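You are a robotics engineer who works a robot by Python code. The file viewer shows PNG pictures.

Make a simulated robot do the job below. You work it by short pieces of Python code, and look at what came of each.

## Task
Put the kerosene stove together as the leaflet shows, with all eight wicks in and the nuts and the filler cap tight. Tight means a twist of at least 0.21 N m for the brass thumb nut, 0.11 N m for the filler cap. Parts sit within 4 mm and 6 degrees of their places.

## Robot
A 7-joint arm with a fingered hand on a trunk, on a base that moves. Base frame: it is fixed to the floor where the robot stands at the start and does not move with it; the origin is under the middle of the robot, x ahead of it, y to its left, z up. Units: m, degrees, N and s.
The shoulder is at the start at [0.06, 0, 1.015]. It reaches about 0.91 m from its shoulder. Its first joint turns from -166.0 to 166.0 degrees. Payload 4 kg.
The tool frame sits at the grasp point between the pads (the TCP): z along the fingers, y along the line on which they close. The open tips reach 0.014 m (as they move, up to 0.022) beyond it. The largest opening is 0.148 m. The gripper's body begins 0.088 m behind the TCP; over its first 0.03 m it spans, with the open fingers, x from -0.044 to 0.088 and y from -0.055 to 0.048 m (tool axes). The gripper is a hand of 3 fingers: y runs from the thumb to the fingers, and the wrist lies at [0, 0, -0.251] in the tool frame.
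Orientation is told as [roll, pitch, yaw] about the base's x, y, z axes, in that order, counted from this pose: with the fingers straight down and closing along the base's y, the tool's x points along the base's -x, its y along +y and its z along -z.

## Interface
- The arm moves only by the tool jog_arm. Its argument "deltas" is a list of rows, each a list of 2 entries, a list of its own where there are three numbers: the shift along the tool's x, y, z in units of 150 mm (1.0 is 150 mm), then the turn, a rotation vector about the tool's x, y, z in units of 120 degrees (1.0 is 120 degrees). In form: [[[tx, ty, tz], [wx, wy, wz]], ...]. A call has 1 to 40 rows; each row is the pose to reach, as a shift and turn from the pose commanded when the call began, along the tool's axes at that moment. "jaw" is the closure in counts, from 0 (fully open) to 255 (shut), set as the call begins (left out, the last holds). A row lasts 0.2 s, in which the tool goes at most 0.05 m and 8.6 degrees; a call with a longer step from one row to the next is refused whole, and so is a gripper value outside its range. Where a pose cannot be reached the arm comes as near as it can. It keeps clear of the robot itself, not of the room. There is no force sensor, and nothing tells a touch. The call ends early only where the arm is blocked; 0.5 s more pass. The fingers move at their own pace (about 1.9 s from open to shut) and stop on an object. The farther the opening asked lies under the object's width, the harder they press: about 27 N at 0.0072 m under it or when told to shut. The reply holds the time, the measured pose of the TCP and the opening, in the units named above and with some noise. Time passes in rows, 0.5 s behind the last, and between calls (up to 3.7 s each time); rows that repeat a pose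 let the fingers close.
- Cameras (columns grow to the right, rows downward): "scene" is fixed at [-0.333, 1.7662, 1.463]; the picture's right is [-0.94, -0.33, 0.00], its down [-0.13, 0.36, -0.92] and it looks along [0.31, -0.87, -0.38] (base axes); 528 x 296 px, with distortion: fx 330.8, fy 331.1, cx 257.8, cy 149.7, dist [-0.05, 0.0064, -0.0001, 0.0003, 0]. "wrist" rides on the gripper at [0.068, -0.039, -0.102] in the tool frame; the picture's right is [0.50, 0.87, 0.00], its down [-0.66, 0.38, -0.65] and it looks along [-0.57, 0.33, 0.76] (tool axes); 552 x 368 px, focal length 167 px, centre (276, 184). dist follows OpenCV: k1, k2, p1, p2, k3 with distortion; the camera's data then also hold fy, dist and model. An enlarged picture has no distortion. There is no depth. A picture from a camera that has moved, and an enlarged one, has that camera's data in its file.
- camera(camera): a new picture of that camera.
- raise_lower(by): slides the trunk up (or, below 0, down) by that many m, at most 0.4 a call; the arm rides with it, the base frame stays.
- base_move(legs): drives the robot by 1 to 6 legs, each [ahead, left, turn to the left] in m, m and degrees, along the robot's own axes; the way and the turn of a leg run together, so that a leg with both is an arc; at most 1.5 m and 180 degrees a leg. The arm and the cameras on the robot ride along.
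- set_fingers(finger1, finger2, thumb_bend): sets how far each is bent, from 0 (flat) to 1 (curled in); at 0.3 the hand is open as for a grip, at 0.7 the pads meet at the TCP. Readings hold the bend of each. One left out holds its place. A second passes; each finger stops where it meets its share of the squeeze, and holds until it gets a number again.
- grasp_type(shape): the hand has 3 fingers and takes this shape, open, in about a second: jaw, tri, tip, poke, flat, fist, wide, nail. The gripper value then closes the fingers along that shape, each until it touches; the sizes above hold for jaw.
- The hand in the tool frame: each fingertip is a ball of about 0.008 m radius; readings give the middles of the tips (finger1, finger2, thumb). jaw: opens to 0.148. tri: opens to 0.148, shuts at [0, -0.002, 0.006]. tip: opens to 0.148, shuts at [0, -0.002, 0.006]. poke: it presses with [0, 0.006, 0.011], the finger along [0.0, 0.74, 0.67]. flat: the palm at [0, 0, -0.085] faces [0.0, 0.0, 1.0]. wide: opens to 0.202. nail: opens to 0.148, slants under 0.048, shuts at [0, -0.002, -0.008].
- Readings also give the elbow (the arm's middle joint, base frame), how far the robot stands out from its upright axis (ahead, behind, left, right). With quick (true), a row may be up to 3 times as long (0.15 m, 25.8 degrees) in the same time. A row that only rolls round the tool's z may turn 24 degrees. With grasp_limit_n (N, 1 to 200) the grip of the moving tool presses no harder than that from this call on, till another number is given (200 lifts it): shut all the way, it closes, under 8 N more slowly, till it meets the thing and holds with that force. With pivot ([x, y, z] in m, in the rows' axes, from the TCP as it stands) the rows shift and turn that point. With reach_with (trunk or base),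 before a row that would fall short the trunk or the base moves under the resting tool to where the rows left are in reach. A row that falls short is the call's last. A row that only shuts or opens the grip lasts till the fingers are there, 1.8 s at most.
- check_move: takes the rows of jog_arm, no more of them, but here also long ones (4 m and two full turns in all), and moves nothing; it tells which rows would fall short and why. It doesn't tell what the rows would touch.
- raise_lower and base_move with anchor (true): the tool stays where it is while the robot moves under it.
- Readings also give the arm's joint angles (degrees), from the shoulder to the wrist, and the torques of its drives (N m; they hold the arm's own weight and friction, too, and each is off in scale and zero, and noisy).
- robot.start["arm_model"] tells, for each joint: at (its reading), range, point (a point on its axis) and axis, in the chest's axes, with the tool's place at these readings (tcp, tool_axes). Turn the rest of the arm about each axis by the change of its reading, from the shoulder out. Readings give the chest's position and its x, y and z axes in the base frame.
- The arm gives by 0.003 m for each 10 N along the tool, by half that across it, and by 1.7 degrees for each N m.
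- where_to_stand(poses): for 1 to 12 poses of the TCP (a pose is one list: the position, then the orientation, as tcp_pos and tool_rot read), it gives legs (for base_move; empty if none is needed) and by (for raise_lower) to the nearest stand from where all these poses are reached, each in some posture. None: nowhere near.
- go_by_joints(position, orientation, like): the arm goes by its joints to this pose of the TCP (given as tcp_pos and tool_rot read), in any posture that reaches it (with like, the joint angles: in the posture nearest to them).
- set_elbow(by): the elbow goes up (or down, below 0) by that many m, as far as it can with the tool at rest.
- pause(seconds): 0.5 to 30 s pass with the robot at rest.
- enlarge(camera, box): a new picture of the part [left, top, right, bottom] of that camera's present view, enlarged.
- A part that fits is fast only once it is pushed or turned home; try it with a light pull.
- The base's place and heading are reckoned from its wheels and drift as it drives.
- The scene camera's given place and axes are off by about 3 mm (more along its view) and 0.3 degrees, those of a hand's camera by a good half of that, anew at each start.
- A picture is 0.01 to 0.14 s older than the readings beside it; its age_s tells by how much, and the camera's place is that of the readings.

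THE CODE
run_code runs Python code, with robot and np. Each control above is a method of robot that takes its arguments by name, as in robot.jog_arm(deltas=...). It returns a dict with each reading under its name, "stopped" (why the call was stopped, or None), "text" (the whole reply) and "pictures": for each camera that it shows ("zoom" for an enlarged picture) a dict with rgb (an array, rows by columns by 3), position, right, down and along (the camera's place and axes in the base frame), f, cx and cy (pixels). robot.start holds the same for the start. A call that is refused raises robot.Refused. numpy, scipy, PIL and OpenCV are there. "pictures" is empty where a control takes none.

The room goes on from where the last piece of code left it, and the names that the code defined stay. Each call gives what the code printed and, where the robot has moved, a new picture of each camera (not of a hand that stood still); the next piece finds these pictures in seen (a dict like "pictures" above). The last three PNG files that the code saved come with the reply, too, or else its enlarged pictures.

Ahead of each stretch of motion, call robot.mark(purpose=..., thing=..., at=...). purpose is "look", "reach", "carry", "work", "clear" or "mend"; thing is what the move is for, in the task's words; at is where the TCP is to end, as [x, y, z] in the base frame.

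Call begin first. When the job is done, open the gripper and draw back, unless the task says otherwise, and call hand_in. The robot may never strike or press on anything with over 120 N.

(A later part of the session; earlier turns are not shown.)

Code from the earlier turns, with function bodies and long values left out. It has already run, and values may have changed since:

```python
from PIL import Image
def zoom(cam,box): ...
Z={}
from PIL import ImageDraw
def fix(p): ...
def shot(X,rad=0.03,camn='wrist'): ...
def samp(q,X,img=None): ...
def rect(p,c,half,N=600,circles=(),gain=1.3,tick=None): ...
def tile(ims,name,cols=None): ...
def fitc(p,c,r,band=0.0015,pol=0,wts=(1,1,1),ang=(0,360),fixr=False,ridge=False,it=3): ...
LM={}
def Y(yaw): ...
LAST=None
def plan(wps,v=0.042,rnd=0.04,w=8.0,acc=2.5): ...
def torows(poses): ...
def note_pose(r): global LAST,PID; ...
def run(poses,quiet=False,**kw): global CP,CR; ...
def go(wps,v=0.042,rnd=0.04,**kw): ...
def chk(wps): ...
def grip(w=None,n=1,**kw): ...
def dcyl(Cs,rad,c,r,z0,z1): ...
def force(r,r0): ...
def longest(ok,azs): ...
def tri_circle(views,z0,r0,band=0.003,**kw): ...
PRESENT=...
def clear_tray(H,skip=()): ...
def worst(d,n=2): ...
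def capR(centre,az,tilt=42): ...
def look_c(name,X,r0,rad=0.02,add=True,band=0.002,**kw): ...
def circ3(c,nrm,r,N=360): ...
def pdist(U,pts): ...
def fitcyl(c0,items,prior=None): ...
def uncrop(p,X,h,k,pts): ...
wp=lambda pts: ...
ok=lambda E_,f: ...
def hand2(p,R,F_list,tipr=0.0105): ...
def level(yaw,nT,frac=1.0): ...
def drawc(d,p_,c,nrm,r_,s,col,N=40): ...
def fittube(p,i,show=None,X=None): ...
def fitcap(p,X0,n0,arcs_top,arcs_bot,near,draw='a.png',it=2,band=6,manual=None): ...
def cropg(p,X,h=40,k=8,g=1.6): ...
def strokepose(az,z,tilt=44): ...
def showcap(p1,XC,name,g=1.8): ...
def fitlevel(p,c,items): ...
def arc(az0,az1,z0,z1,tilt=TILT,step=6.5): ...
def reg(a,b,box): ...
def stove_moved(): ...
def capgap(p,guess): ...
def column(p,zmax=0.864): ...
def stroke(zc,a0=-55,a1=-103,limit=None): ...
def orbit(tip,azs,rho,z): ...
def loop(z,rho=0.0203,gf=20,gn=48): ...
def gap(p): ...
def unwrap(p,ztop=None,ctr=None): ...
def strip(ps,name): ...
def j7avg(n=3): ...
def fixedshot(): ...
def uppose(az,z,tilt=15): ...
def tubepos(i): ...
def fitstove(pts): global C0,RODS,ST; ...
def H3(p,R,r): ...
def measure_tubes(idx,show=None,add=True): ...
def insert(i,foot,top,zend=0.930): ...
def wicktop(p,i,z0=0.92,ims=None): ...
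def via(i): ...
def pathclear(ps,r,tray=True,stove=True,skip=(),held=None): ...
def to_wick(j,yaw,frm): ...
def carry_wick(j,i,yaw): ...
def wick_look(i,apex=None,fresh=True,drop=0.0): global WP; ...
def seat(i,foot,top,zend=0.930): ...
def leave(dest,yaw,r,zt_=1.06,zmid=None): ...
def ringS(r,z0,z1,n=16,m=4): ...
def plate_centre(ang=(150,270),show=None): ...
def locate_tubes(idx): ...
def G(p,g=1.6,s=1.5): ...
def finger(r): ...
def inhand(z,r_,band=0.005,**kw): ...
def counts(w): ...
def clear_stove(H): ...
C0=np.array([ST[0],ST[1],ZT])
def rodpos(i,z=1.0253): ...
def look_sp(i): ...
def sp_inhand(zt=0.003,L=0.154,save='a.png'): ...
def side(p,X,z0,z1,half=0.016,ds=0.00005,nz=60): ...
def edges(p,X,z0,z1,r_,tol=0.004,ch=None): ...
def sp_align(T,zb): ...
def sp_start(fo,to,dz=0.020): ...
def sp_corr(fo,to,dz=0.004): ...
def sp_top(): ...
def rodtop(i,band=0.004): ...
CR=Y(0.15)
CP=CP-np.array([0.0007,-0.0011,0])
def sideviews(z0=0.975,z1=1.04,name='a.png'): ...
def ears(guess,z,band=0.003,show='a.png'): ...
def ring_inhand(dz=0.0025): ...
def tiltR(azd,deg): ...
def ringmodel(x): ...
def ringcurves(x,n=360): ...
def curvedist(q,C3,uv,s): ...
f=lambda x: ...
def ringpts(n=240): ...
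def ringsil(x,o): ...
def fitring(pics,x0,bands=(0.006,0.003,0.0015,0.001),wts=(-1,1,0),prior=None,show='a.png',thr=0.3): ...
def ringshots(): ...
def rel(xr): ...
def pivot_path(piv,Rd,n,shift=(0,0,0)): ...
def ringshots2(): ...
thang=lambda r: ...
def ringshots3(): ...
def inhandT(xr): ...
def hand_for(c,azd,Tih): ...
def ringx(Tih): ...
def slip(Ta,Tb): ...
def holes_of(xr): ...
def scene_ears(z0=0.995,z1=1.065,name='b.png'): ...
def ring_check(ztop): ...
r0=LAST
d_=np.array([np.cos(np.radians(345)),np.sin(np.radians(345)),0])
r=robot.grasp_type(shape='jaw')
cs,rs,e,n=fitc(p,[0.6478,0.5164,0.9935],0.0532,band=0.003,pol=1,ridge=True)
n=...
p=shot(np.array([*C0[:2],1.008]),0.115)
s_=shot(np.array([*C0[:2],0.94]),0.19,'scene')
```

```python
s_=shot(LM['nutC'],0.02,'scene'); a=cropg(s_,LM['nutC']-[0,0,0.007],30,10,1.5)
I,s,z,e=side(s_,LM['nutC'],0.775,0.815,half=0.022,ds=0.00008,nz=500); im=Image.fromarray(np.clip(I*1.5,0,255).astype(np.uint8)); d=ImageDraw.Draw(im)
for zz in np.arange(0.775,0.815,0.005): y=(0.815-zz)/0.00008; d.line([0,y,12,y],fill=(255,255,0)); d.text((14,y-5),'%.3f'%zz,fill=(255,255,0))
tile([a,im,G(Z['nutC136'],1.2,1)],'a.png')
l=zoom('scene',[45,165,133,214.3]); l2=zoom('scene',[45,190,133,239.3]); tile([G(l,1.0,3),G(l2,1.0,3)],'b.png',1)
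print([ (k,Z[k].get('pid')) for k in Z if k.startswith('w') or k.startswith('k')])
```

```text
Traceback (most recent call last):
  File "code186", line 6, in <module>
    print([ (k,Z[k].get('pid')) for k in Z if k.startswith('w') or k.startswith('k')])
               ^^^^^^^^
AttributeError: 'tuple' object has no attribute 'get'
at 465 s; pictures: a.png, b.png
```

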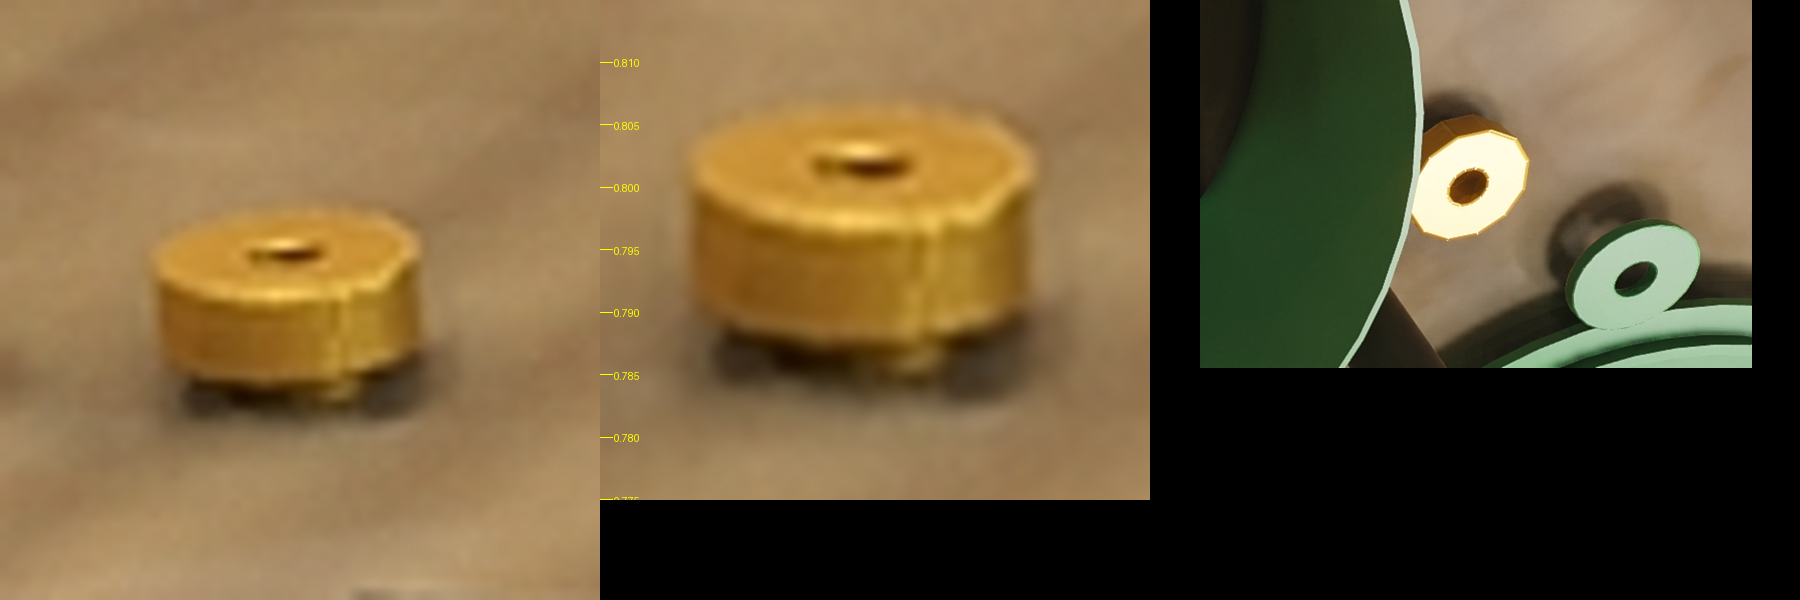

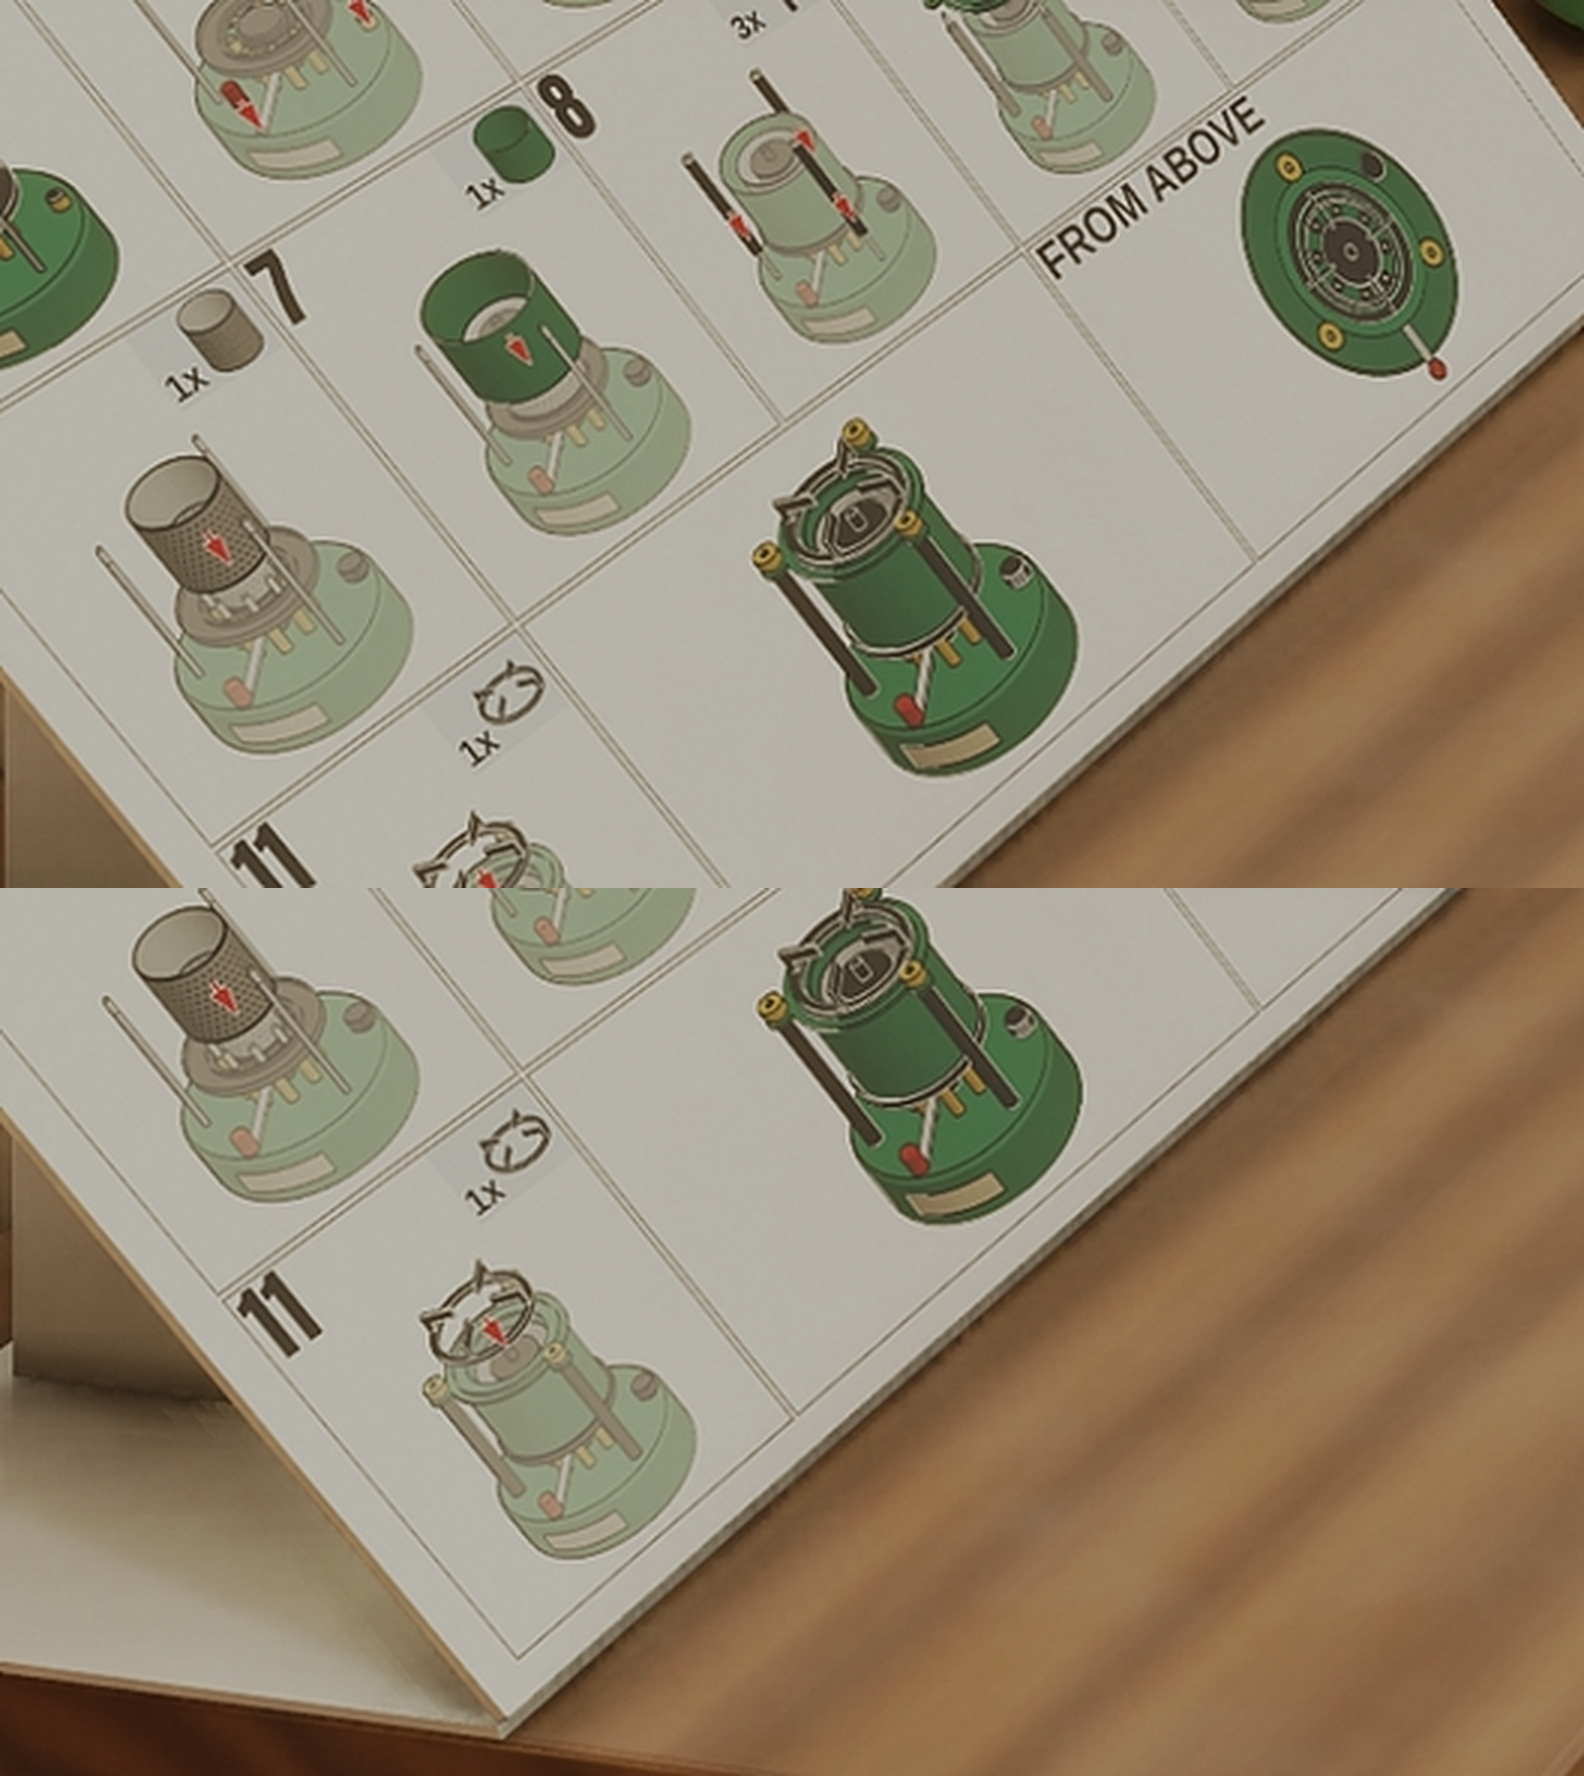

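```python
NC=np.array([0.7218,0.0408,0.802])
_cs3=clear_stove
def clear_stove(H):
    d=_cs3(H); d['ring']=min(dcyl(*H,C0,0.086,1.0,1.008),dcyl(*H,C0,0.0765,1.0,1.013)); return d
for yaw in (39,49,59): print(yaw,worst(clear_tray(H3([*NC[:2],0.8045],Y(yaw),0.027),skip=('nutC',)),3))
wps=[([0.68,0.30,1.06],Y(35)),([NC[0],NC[1]+0.01,0.92],Y(49)),([NC[0],NC[1],0.832],None,0.025)]
ps=plan(wps,rnd=0.06); t=chk(wps); print(len(ps),pathclear(ps[:6],0.082),pathclear(ps[5:],0.027,held=ringS(0.001,-0.05,-0.05)),t[:30])
assert 'every row' in t
robot.mark(purpose='reach',thing='brass nut',at=[float(NC[0]),float(NC[1]),0.8045])
r=run(ps,w=0.038); print(r['fingertips'])
def look_nut(X,band=0.003,name='a.png',half=0.02):
    p=shot(X,0.018); c,rr,e,n=fitc(p,X,0.0133,band=band,pol=-1); c2,r2,e2,n2=fitc(p,c,0.0045,band=0.0015,pol=1); o=fix(p)['position']
    print('nut',np.round(c,4),round(rr,5),n,'hole',np.round(c2,4),round(r2,5),n2)
    im=rect(p,X,half,N=700,circles=[(*c[:2],rr),(*c2[:2],r2)],gain=1.0,tick=0.001)
    if name: im.save(name)
    return c,rr,c2,r2,im
c,rr,c2,r2,_=look_nut(NC)
Z['nutA_h']=shot(LM['nutA'],0.04); G(Z['nutA_h'],1.3,1.5).save('b.png')
```

```text
39 [('peg3', np.float64(13.8)), ('peg2', np.float64(52.9)), ('trivet', np.float64(90.2))]
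49 [('peg3', np.float64(18.4)), ('peg2', np.float64(51.4)), ('peg1', np.float64(91.8))]
59 [('peg3', np.float64(13.8)), ('peg2', np.float64(43.3)), ('peg1', np.float64(83.7))]
17 (38.4, 'ring') (18.2, 'peg3') every row is in reach
fingerti
pid 213 rows 17 t 468.9 CP [0.7218 0.0408 0.832 ] err [ 1.4 -1.3  2.2] [-0.4  0.3 -0.2] w 0.0384 q [59.2, 78.0, 48.5, 51.2, -52.7, 68.1, -149.9] tq [-0.15, -14.17, 4.66, -5.49, 0.12, 0.07, 0.11] trunk 0.019
[[0.0232, 0.0134, 0.0062], [-0.0233, 0.0128, 0.0063], [0.0002, -0.0262, 0.0052]]
nut [0.7226 0.0389 0.802 ] 0.01303 80 hole [0.7225 0.0392 0.802 ] 0.00449 100
at 469 s; pictures: scene, wrist, a.png, b.png
```

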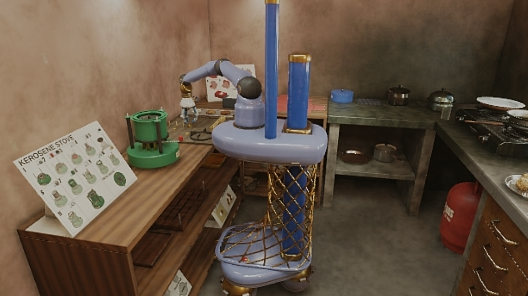

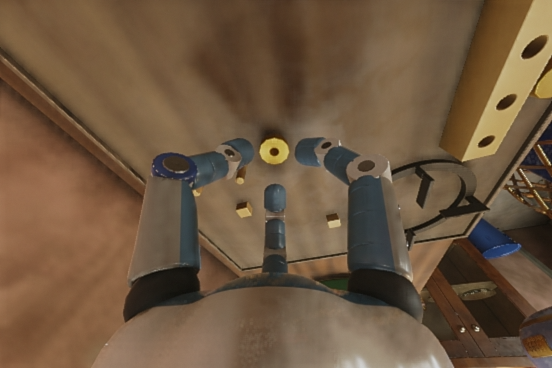

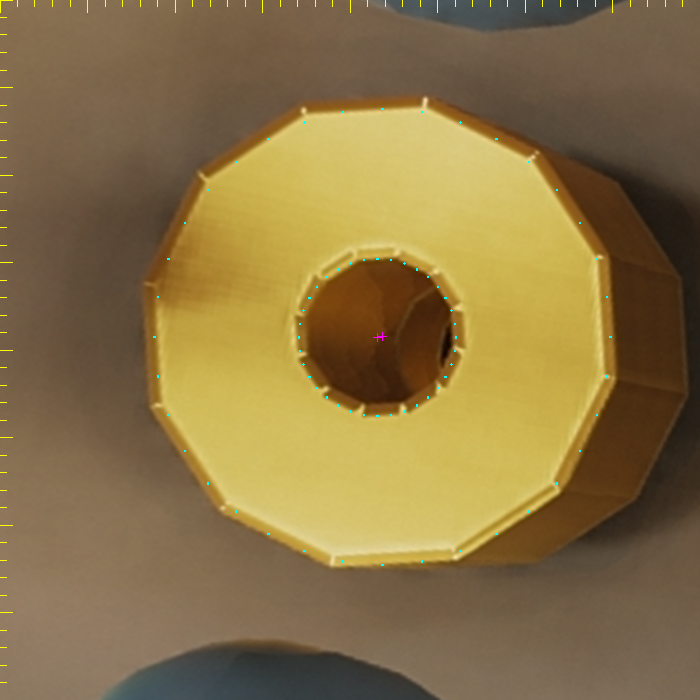

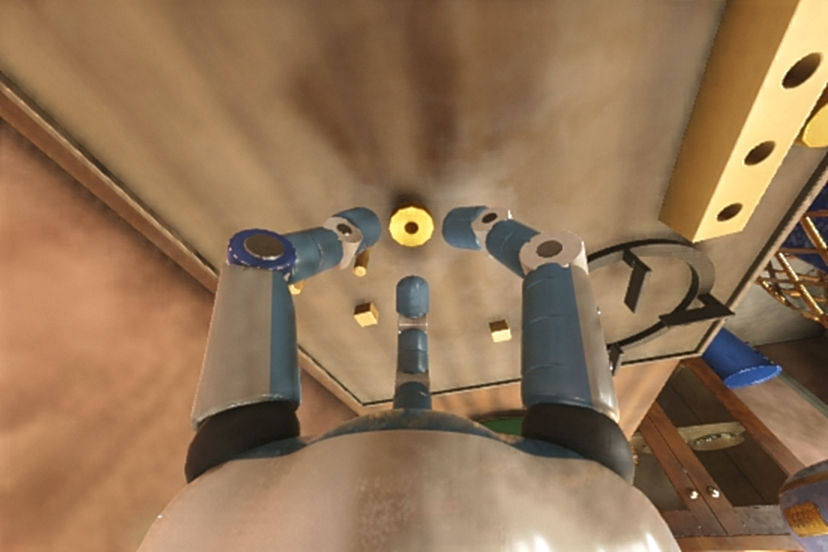

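```python
import inspect
P=np.array([0.7227,0.0399,0.8036])
robot.mark(purpose='reach',thing='brass thumb nut',at=P.tolist())
ps=plan([(P+[0,0,0.012],Y(49),0.012),(P,Y(49),0.005)])
print(pathclear(ps,0.0265,skip=('nutC',)))
r0=run(ps)
r1=grip(jaw=255,grasp_limit_n=10); print(r1['fingertips'],r1['bend'],force(r1,r0))
p,c=inhand(-0.003,0.0132,band=0.003,pol=-1)
Image.fromarray(p['rgb']).save('a.png')
```

```text
(17.1, 'peg3')
pid 214 rows 6 t 470.4 CP [0.7227 0.0399 0.8036] err [ 0.4 -2.3  1.7] [-0.5  0.4 -0.2] w 0.0384 q [58.2, 81.2, 47.3, 48.8, -53.1, 66.4, -150.7] tq [0.12, -14.72, 4.52, -5.08, 0.07, 0.08, 0.07] trunk 0.019
pid 215 rows 1 t 471.9 CP [0.7227 0.0399 0.8036] err [ 0.3 -2.2  1.7] [-0.5  0.4 -0.2] w 0.0254 q [58.2, 81.2, 47.3, 48.8, -53.1, 66.4, -150.7] tq [-0.02, -14.74, 4.57, -5.65, 0.11, 0.09, 0.08] trunk 0.019
[[0.0157, 0.009, 0.0048], [-0.0161, 0.0093, 0.0055], [0.0002, -0.0192, 0.0049]] [0.65, 0.64, 0.63] [-0.021  -0.0917 -0.5661]
in hand: fit [ 0.6 -0.8 -3. ] 0.0133 0.18 72 -> scaled [ 0.5 -1.5 -2.1]
at 472 s; pictures: scene, wrist, a.png
```

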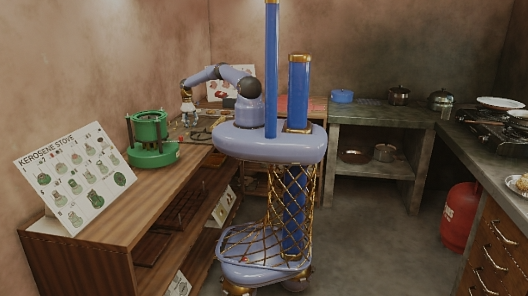

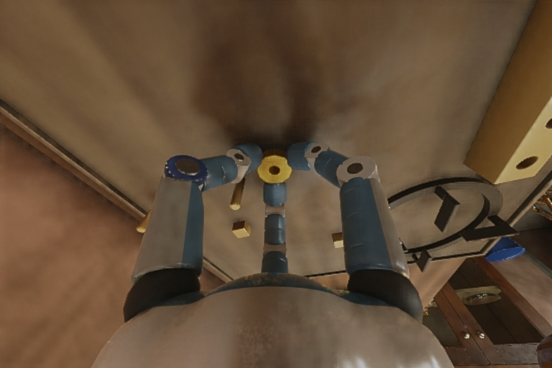

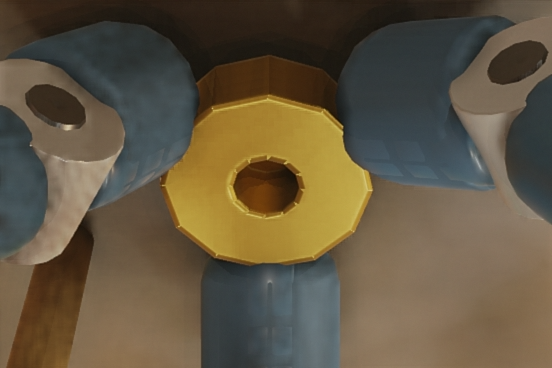

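```python
PRESENT.pop('nutC')
T=rodpos(3)+[0.00075,-0.0003,0.046]
wps=[(CP+[0,0,0.03],Y(49),0.02),(np.array([0.70,0.13,0.99]),Y(70)),(np.array([0.66,0.30,1.085]),Y(95)),(T,Y(108))]
ps=plan(wps,rnd=0.07)
print(len(ps),pathclear(ps,0.019),chk(wps))
robot.mark(purpose='carry',thing='brass thumb nut',at=(rodpos(3)+[0,0,0.012]).tolist())
r0=run(ps)
p,c=inhand(-0.003,0.0132,band=0.003,pol=-1)
p2,cr,rr,n=rodtop(3); print(cr,rr,n,(cr-CP)*1000)
tile([Image.fromarray(p['rgb']),Image.fromarray(p2['rgb'])],'a.png')
```

```text
16 (15.2, 'peg3') every row is in reach
fingertips at the last pose, as now bent (base frame): [[0.64, 0.4, 1.067], [0.631, 0.43, 1.067], [0.662, 0.424, 1.067]]
pid 216 rows 16 t 475.6 CP [0.6438 0.4182 1.0713] err [-0.2 -0.7  1.5] [-0.2  0.3  0.2] w 0.0242 q [52.9, 41.6, 74.8, 97.0, -41.6, 75.0, -158.9] tq [-0.28, -8.68, 5.71, -6.83, 0.21, 0.11, 0.06] trunk 0.019
in hand: fit [ 1.9  1.1 -3. ] 0.0134 0.34 47 -> scaled [ 2.7  0.3 -1.4]
[0.6441 0.4194 1.0253] 0.0029827725880665974 117 [  0.3544   1.2336 -46.    ]
at 476 s; pictures: scene, wrist, a.png
```

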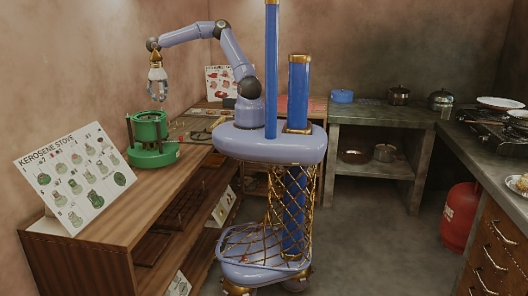

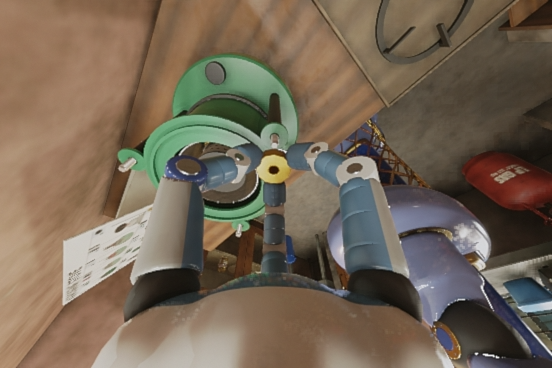

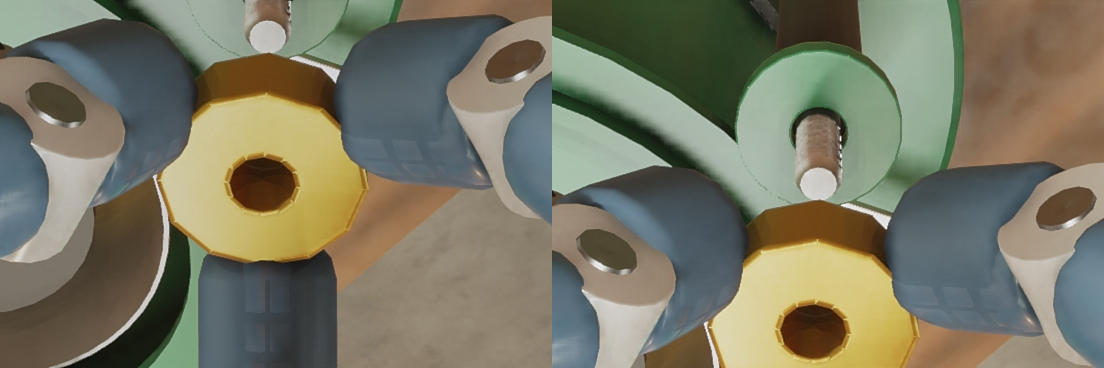

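```python
def circum(T_):
    T_=np.array(T_)[:,:2]; A=2*(T_[1:]-T_[0]); b=(T_[1:]**2).sum(1)-(T_[0]**2).sum(); c=np.linalg.solve(A,b); return c,np.linalg.norm(T_[0]-c)
print(LAST['fingertips'],circum(LAST['fingertips']))
def nutfit(X,p=None):
    if p is None: p=shot(X,0.016)
    c2,r2,e2,n2=fitc(p,X,0.0045,band=0.0022,pol=1); c2,r2,e2,n2=fitc(p,c2,r2,band=0.0006,pol=1)
    return p,c2,r2,n2
X=CP+[0.0015,0.001,-0.003]
p,c2,r2,n2=nutfit(X); print((c2-CP)*1000,r2,n2)
o=fix(p)['position']
for z in(-0.001,-0.002,-0.003,-0.004,-0.005):
    q=o+(c2-o)*(CP[2]+z-o[2])/(c2[2]-o[2]); print(z,np.round((q-CP)*1000,2),np.round(CR.T@(q-CP)*1000,2))
im1=rect(p,c2,0.018,N=720,circles=[(*c2[:2],r2),(*c2[:2],0.0135)],gain=1.0,tick=0.001)
E=rodpos(3,1.0077)+[0.001,0.001,0]
p2=shot(E,0.02); ce,re,e,n=fitc(p2,E,0.015,band=0.002,pol=-1,ang=(180,360)); print('ear',ce,re,e,n)
im2=rect(p2,ce,0.018,N=720,circles=[(*ce[:2],re)],gain=1.0,tick=0.001)
tile([im1,im2],'a.png')
```

```text
[[0.0157, 0.009, 0.0048], [-0.0165, 0.0095, 0.006], [-0.0001, -0.0196, 0.0052]] (array([-0.0006, -0.0007]), np.float64(0.018920747584891692))
[ 1.3938  0.5623 -3.    ] 0.004499856629336659 104
-0.001 [ 2.46 -0.43 -1.  ] [ 1.17 -2.21  1.  ]
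-0.002 [ 1.93  0.06 -2.  ] [ 0.53 -1.85  2.  ]
-0.003 [ 1.39  0.56 -3.  ] [-0.1 -1.5  3. ]
-0.004 [ 0.86  1.06 -4.  ] [-0.74 -1.15  4.  ]
-0.005 [ 0.33  1.56 -5.  ] [-1.38 -0.79  5.  ]
ear [0.6447 0.419  1.0077] 0.014509290420338019 0.03228417828744692 120
at 476 s; pictures: a.png
```

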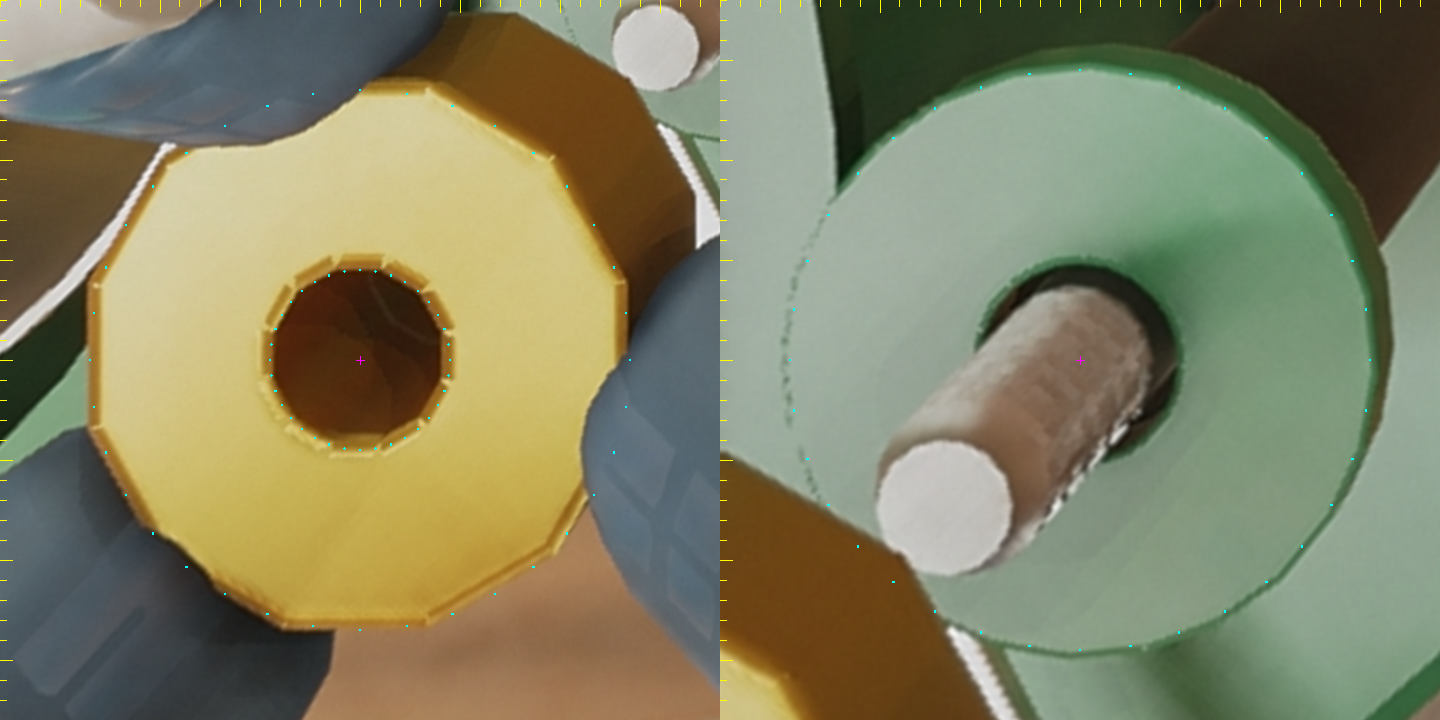

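```python
def rods_fix(ids=(1,2,3),zs={}):
    cs={};ims=[]
    for i in ids:
        try:
            p,c,rr,n=rodtop(i); print(i,np.round((c-rodpos(i))*1000,2),round(rr,5),n); ims.append(rect(p,rodpos(i),0.01,N=400,circles=[(*c[:2],rr)],gain=1.0,tick=0.001))
            if n>40 and 0.0026<rr<0.0034: cs[i]=c
        except Exception as e: print(i,'fail',e)
    o=fix(p)['position']; tile(ims,'a.png')
    ks=sorted(cs); out={}
    for a in ks:
        for b in ks:
            if a<b:
                s=0.0984*np.sqrt(3)/np.linalg.norm(cs[a]-cs[b]); print(a,b,'scale',round(s,4),'dz',round((1.0253-o[2])*(s-1)*1000,2)); out[a,b]=s
    return cs,o,out
cs,o,out=rods_fix()
s=np.mean(list(out.values()))
for i in cs: print(i,o+(cs[i]-o)*s,(o+(cs[i]-o)*s-rodpos(i))*1000)
```

```text
1 [0.84 1.56 0.  ] 0.00303 104
2 [1.17 0.61 0.  ] 0.00307 100
3 [1.1  0.93 0.  ] 0.00298 118
1 2 scale 1.0022 dz -0.33
1 3 scale 0.9977 dz 0.34
2 3 scale 1.0019 dz -0.28
1 [0.7353 0.564  1.0252] [ 0.8556  1.6807 -0.0893]
2 [0.5652 0.5703 1.0252] [ 1.0865  0.7299 -0.0893]
3 [0.6441 0.4195 1.0252] [ 1.0691  0.9669 -0.0893]
at 476 s; pictures: a.png
```

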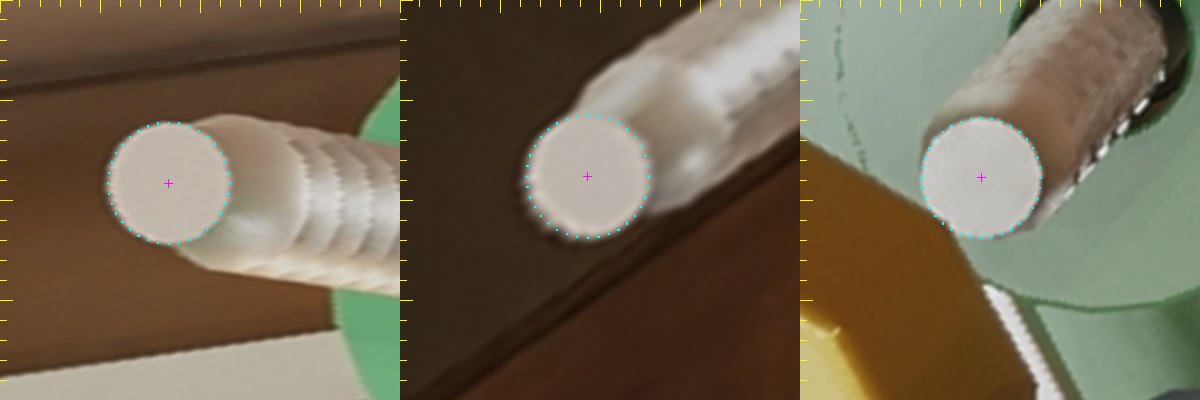

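```python
R3=np.array([0.6441,0.4194,1.0253]); OFFt=CR.T@np.array([0.0012,0.0007,0]); 
P=R3-CR@OFFt; P[2]=1.0400
rA=run(plan([(P+[0,0,0.008],CR,0.012),(P,CR,0.003)]))
print(force(rA,r0),rA['fingertips'])
X=CP+[0.0012,0.0007,-0.003]
p,c2,r2,n2=nutfit(X); print((c2-CP)*1000,r2,n2)
Image.fromarray(p['rgb']).save('a.png')
def scene_rod(i,z0=1.0,z1=1.06):
    s_=shot(rodpos(i),0.02,'scene'); I,s,z,e=side(s_,rodpos(i),z0,z1,half=0.03,ds=0.0001,nz=int((z1-z0)/0.0001)); im=Image.fromarray(np.clip(I*1.4,0,255).astype(np.uint8)); d=ImageDraw.Draw(im)
    for zz in np.arange(z0,z1,0.005): y=(z1-zz)/0.0001; d.line([0,y,12,y],fill=(255,255,0)); d.text((14,y-5),'%.3f'%zz,fill=(255,255,0))
    return im
scene_rod(3).save('b.png')
```

```text
pid 217 rows 7 t 477.2 CP [0.6429 0.4187 1.04  ] err [-0.2  0.1  0.2] [0.  0.3 0.1] w 0.0242 q [52.0, 43.4, 72.4, 99.9, -43.8, 71.1, -157.3] tq [-0.42, -8.64, 5.49, -6.44, 0.1, 0.07, 0.07] trunk 0.019
[-0.3438  0.1087  1.1202] [[0.0157, 0.009, 0.0048], [-0.0165, 0.0095, 0.006], [-0.0003, -0.0201, 0.0059]]
[ 1.5185  0.7706 -3.    ] 0.004389518688637571 95
at 477 s; pictures: scene, wrist, a.png, b.png
```

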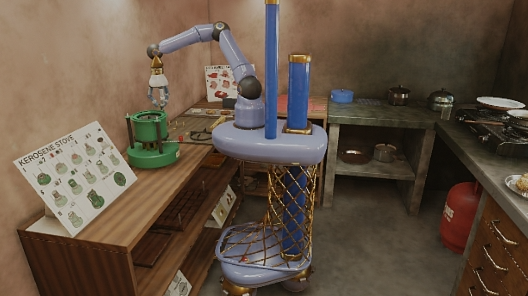

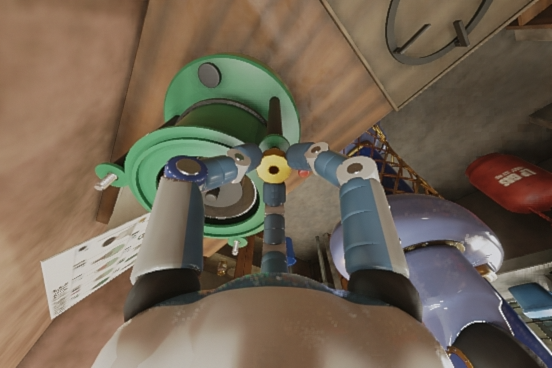

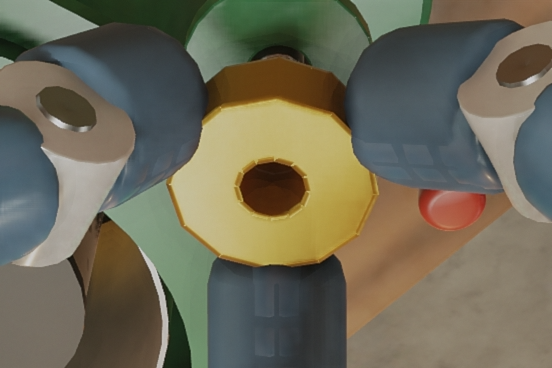

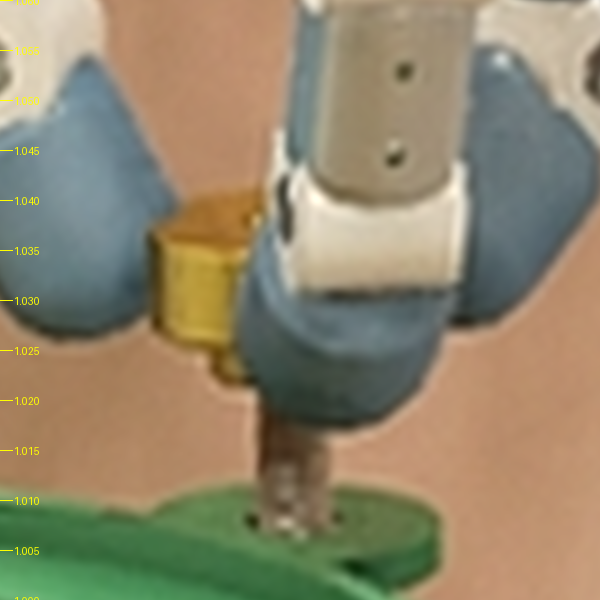

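```python
for k in range(4):
    r=run([(CP+[0,0,-0.0013],CR),(CP+[0,0,-0.0026],CR)],quiet=True); F=force(r,rA); print(CP[2],r['tcp_pos'],np.round(F,1),r['fingertips'])
    if F[2]>2.5 or np.hypot(F[0],F[1])>4: break
X=CP+[0.0012,0.0007,-0.003]
p,c2,r2,n2=nutfit(X); print((c2-CP)*1000,r2,n2)
Image.fromarray(p['rgb']).save('a.png'); scene_rod(3).save('b.png')
```

```text
1.0374 [0.6424, 0.4185, 1.0384] [-0.1  0.  -0.6] [[0.0157, 0.009, 0.0048], [-0.0165, 0.0095, 0.006], [-0.0003, -0.0201, 0.0059]]
1.0348000000000002 [0.6425, 0.4183, 1.036] [-0.2 -0.4 -1.2] [[0.0157, 0.009, 0.0048], [-0.0165, 0.0095, 0.006], [-0.0002, -0.02, 0.0057]]
1.0322000000000002 [0.6439, 0.4192, 1.0325] [-0.4 -0.3  0.1] [[0.0176, 0.0089, 0.0052], [-0.0165, 0.0095, 0.006], [-0.0006, -0.0192, 0.0045]]
1.0296000000000003 [0.6425, 0.4182, 1.0305] [-0.9 -0.  -2. ] [[0.0174, 0.0091, 0.006], [-0.0165, 0.0095, 0.006], [-0.0006, -0.0192, 0.0045]]
[ 1.0386  0.0025 -3.    ] 0.004537282117040967 103
at 480 s; pictures: scene, wrist, a.png, b.png
```

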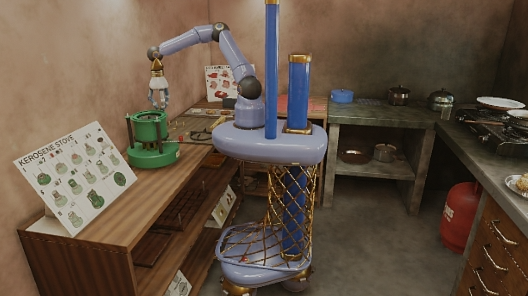

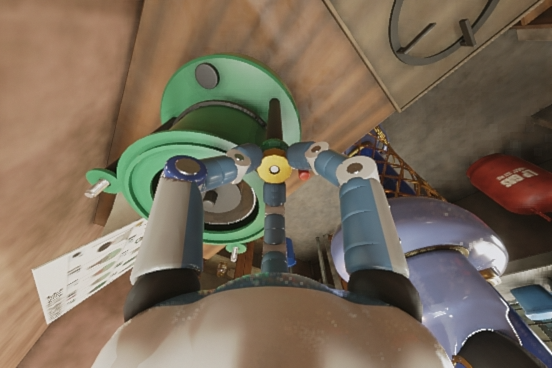

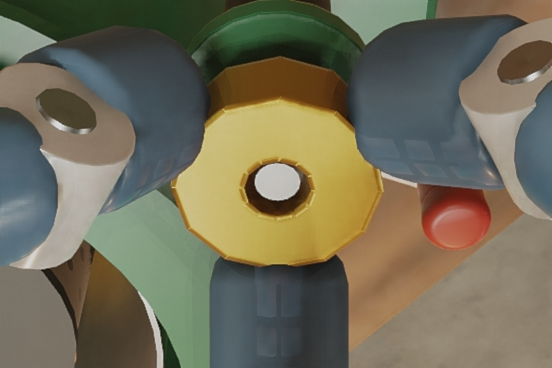

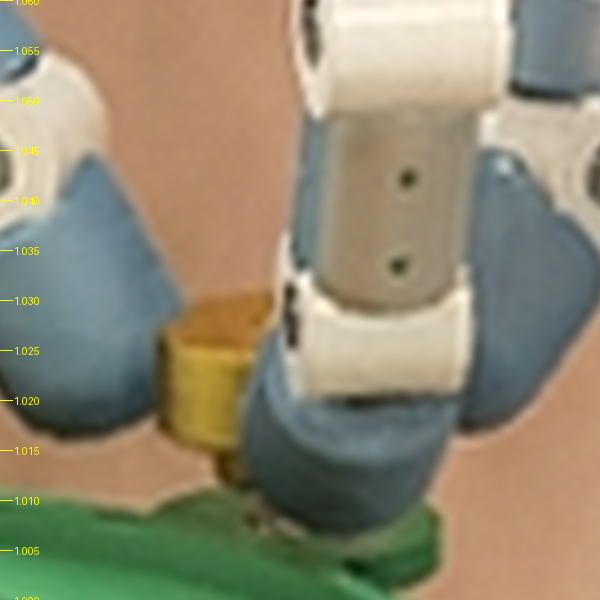

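```python
def nut_state(i,RT,show=True):
    X=np.array([RT[0],RT[1],1.0253]); p=shot(X,0.016)
    return p
r=run([(CP+[0,0,-0.001],CR),(CP+[0,0,-0.002],CR)],quiet=True); F=force(r,rA); print(CP[2],r['tcp_pos'],np.round(F,1),r['fingertips'],r['joint torques'])
X=CP+[0.0012,0.0007,-0.003]
p,c2,r2,n2=nutfit(X); print((c2-CP)*1000,r2,n2)
Image.fromarray(p['rgb']).save('a.png'); scene_rod(3).save('b.png')
```

```text
1.0276000000000003 [0.6424, 0.4178, 1.03] [-0.5 -0.1  2. ] [[0.0162, 0.0087, 0.0049], [-0.0172, 0.0091, 0.0068], [-0.0006, -0.0192, 0.0045]] [0.28, -8.44, 5.2, -5.73, 0.08, -0.09, 0.03]
[ 0.9376  0.5403 -3.    ] 0.004568096282754905 111
at 481 s; pictures: scene, wrist, a.png, b.png
```

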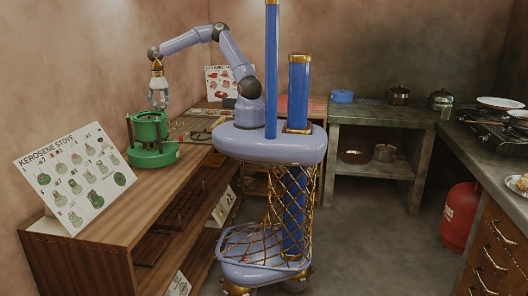

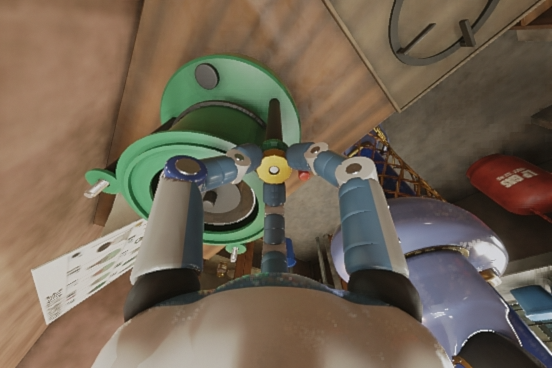

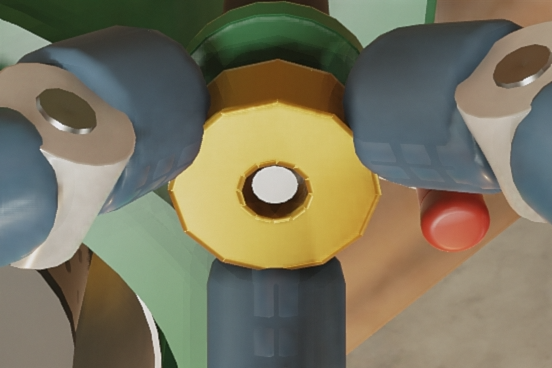

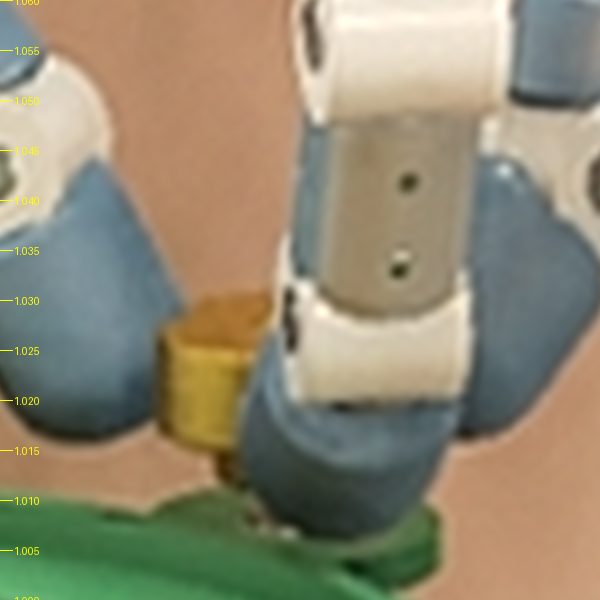

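```python
def yawof(R): return np.degrees(np.arctan2(-R[1,0],-R[0,0]))
def screw(ax,y0,y1,z0,z1,off=(-0.0003,-0.0008),step=8.4,ease=True):
    n=int(np.ceil(abs(y1-y0)/step))+(1 if ease else 0); k=np.arange(n)+0.5; sp=np.minimum(1,np.minimum(k,n-k)/1.0) if ease else np.ones(n); s=np.cumsum(sp)/sp.sum()
    out=[]
    for t in s:
        R=Y(y0+(y1-y0)*t); p=np.array([ax[0],ax[1],z0+(z1-z0)*t])-R@np.array([off[0],off[1],0]); out.append((p,R))
    return out
print(yawof(CR))
AX=(CP+CR@np.array([-0.0003,-0.0008,0]))[:2]; print(AX)
def nut_h(RT,name='a.png'):
    """height of the nut's top against the rod's tip, from the parallax between hole and tip"""
    X=np.array([RT[0],RT[1],1.0253]); p=shot(X,0.016); o=fix(p)['position']
    c,rr,e,n=fitc(p,X,0.003,band=0.0025,pol=-1,fixr=True,wts=(0,0,1)); c,rr,e,n=fitc(p,c,0.003,band=0.0006,pol=-1,wts=(0,0,1))
    return p,o,c,rr,n
ps=screw(AX,108,-25,CP[2],1.0281)
robot.mark(purpose='work',thing='brass thumb nut',at=ps[-1][0].tolist())
r=run(ps); print(np.round(force(r,rA),1),r['fingertips'])
p,o,c,rr,n=nut_h(R3); print(c,rr,n)
Image.fromarray(p['rgb']).save('a.png'); scene_rod(3).save('b.png')
```

```text
108.0
[0.6436 0.4192]
pid 223 rows 17 t 484.6 CP [0.6436 0.4201 1.0281] err [ 0.7 -0.6  1. ] [-0.   0.1  0. ] w 0.0248 q [34.5, 28.8, 41.8, 100.7, -22.0, 59.1, -40.8] tq [-1.06, -8.76, 3.44, -6.33, 0.37, 0.28, 0.1] trunk 0.019
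[ 1.  -0.   1.7] [[0.0162, 0.0087, 0.0049], [-0.0177, 0.0075, 0.0059], [-0.0004, -0.0197, 0.0047]]
[0.6424 0.4182 1.0253] 0.0029657009327337665 115
at 485 s; pictures: scene, wrist, a.png, b.png
```

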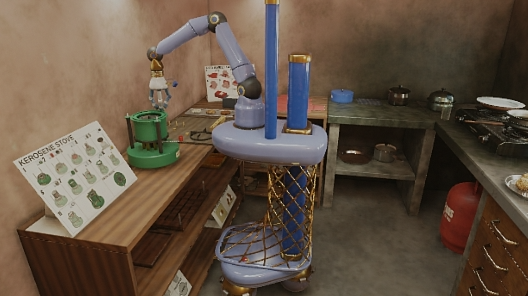

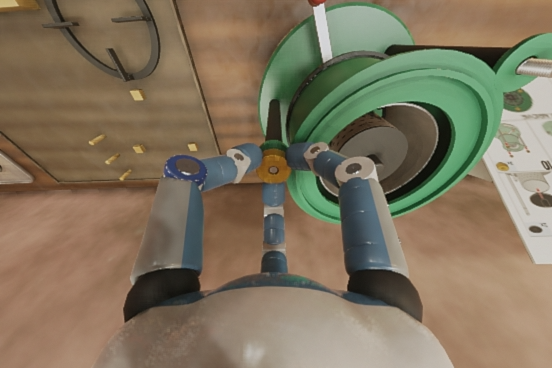

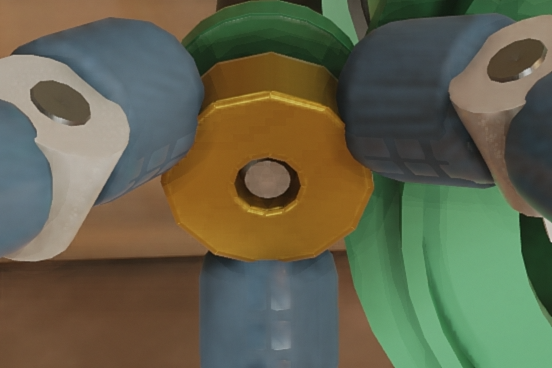

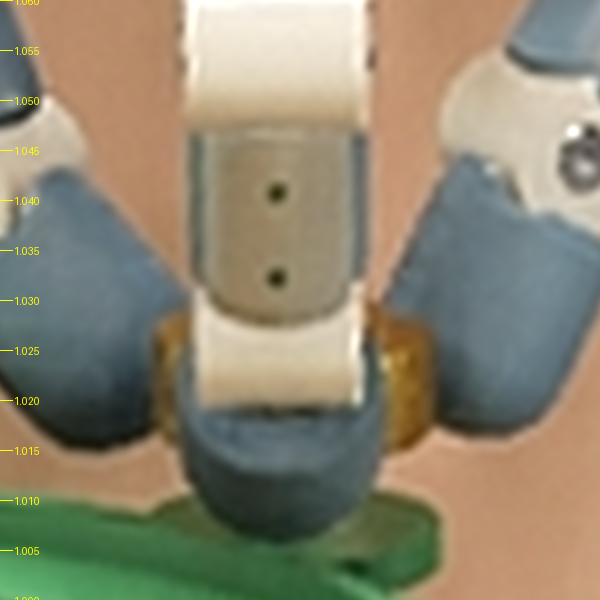

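```python
def nut_h(RT,name='a.png',zg=1.026):
    X=np.array([RT[0],RT[1],1.0253]); p=shot(X,0.016); q=fix(p); o=q['position']
    c,rr,e,n=fitc(p,X,0.003,band=0.0025,pol=-1,fixr=True,wts=(0,0,1)); c,rr,e,n=fitc(p,c,0.003,band=0.0006,pol=-1,wts=(0,0,1))
    d=(o-c)[:2]; D=np.linalg.norm(d); d/=D; H=o[2]-c[2]
    # profile along the camera direction through the tip, in the plane of the tip
    s=np.arange(-0.019,0.019,0.00002); t=np.linspace(-0.0008,0.0008,9); e_=np.array([-d[1],d[0]])
    s2=np.arange(-0.019,0.019,0.00005); P=np.zeros((len(s2),len(s2),3)); P[...,0]=c[0]-d[0]*s2[:,None]+e_[0]*s2[None,:]; P[...,1]=c[1]-d[1]*s2[:,None]+e_[1]*s2[None,:]; P[...,2]=c[2]
    im=Image.fromarray(np.clip(samp(q,P)*1.2,0,255).astype(np.uint8)); dr=ImageDraw.Draw(im)
    for m in range(-18,19): y=380+m*20; dr.line([374,y,386,y] if m%5 else [365,y,395,y],fill=(0,255,255)); dr.line([y,377,y,383],fill=(0,255,255))
    if name: im.save(name)
    print('tip',np.round(c,4),round(rr,5),n,'mm of height per mm of shift',round(H/D,2))
    return p,c,im
p,c,im=nut_h(R3); Z['n3_1']=p
```

```text
tip [0.6424 0.4182 1.0253] 0.00296 115 mm of height per mm of shift 1.38
at 485 s; pictures: a.png
```

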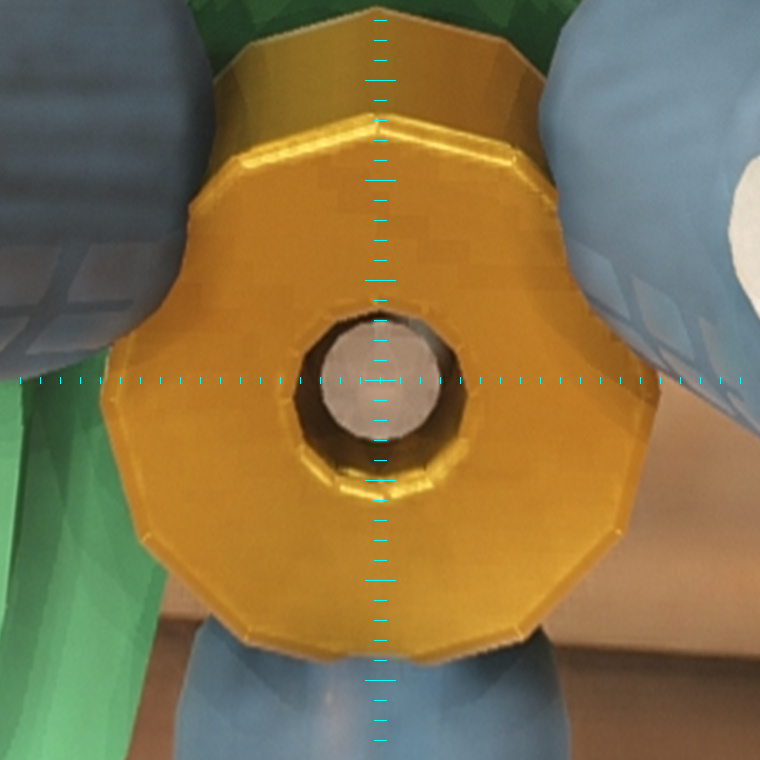

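```python
ps=screw(AX,-25,-205,CP[2],1.0281)
print(robot.check_move(deltas=torows(ps))['text'])
r=run(ps); print(np.round(force(r,rA),1),r['fingertips'])
p,c,im=nut_h(R3); Z['n3_2']=p; scene_rod(3).save('b.png')
```

```text
every row is in reach
fingertips at the last pose, as now bent (base frame): [[0.654, 0.403, 1.024], [0.625, 0.418, 1.023], [0.652, 0.436, 1.024]]
pid 224 rows 23 t 489.7 CP [0.6435 0.4184 1.0281] err [-0.4 -0.8  1.8] [-0.1  0.4  0.4] w 0.0246 q [5.8, 23.4, 3.7, 100.7, -1.9, 56.3, 122.3] tq [-0.51, -9.51, 1.58, -9.69, 0.2, -0.29, 0.05] trunk 0.019
[-1.8  1.1 -5. ] [[0.0158, 0.0094, 0.0066], [-0.0166, 0.0088, 0.0055], [-0.0009, -0.0188, 0.0051]]
tip [0.6443 0.4196 1.0253] 0.00297 120 mm of height per mm of shift 1.37
at 490 s; pictures: scene, wrist, a.png, b.png
```

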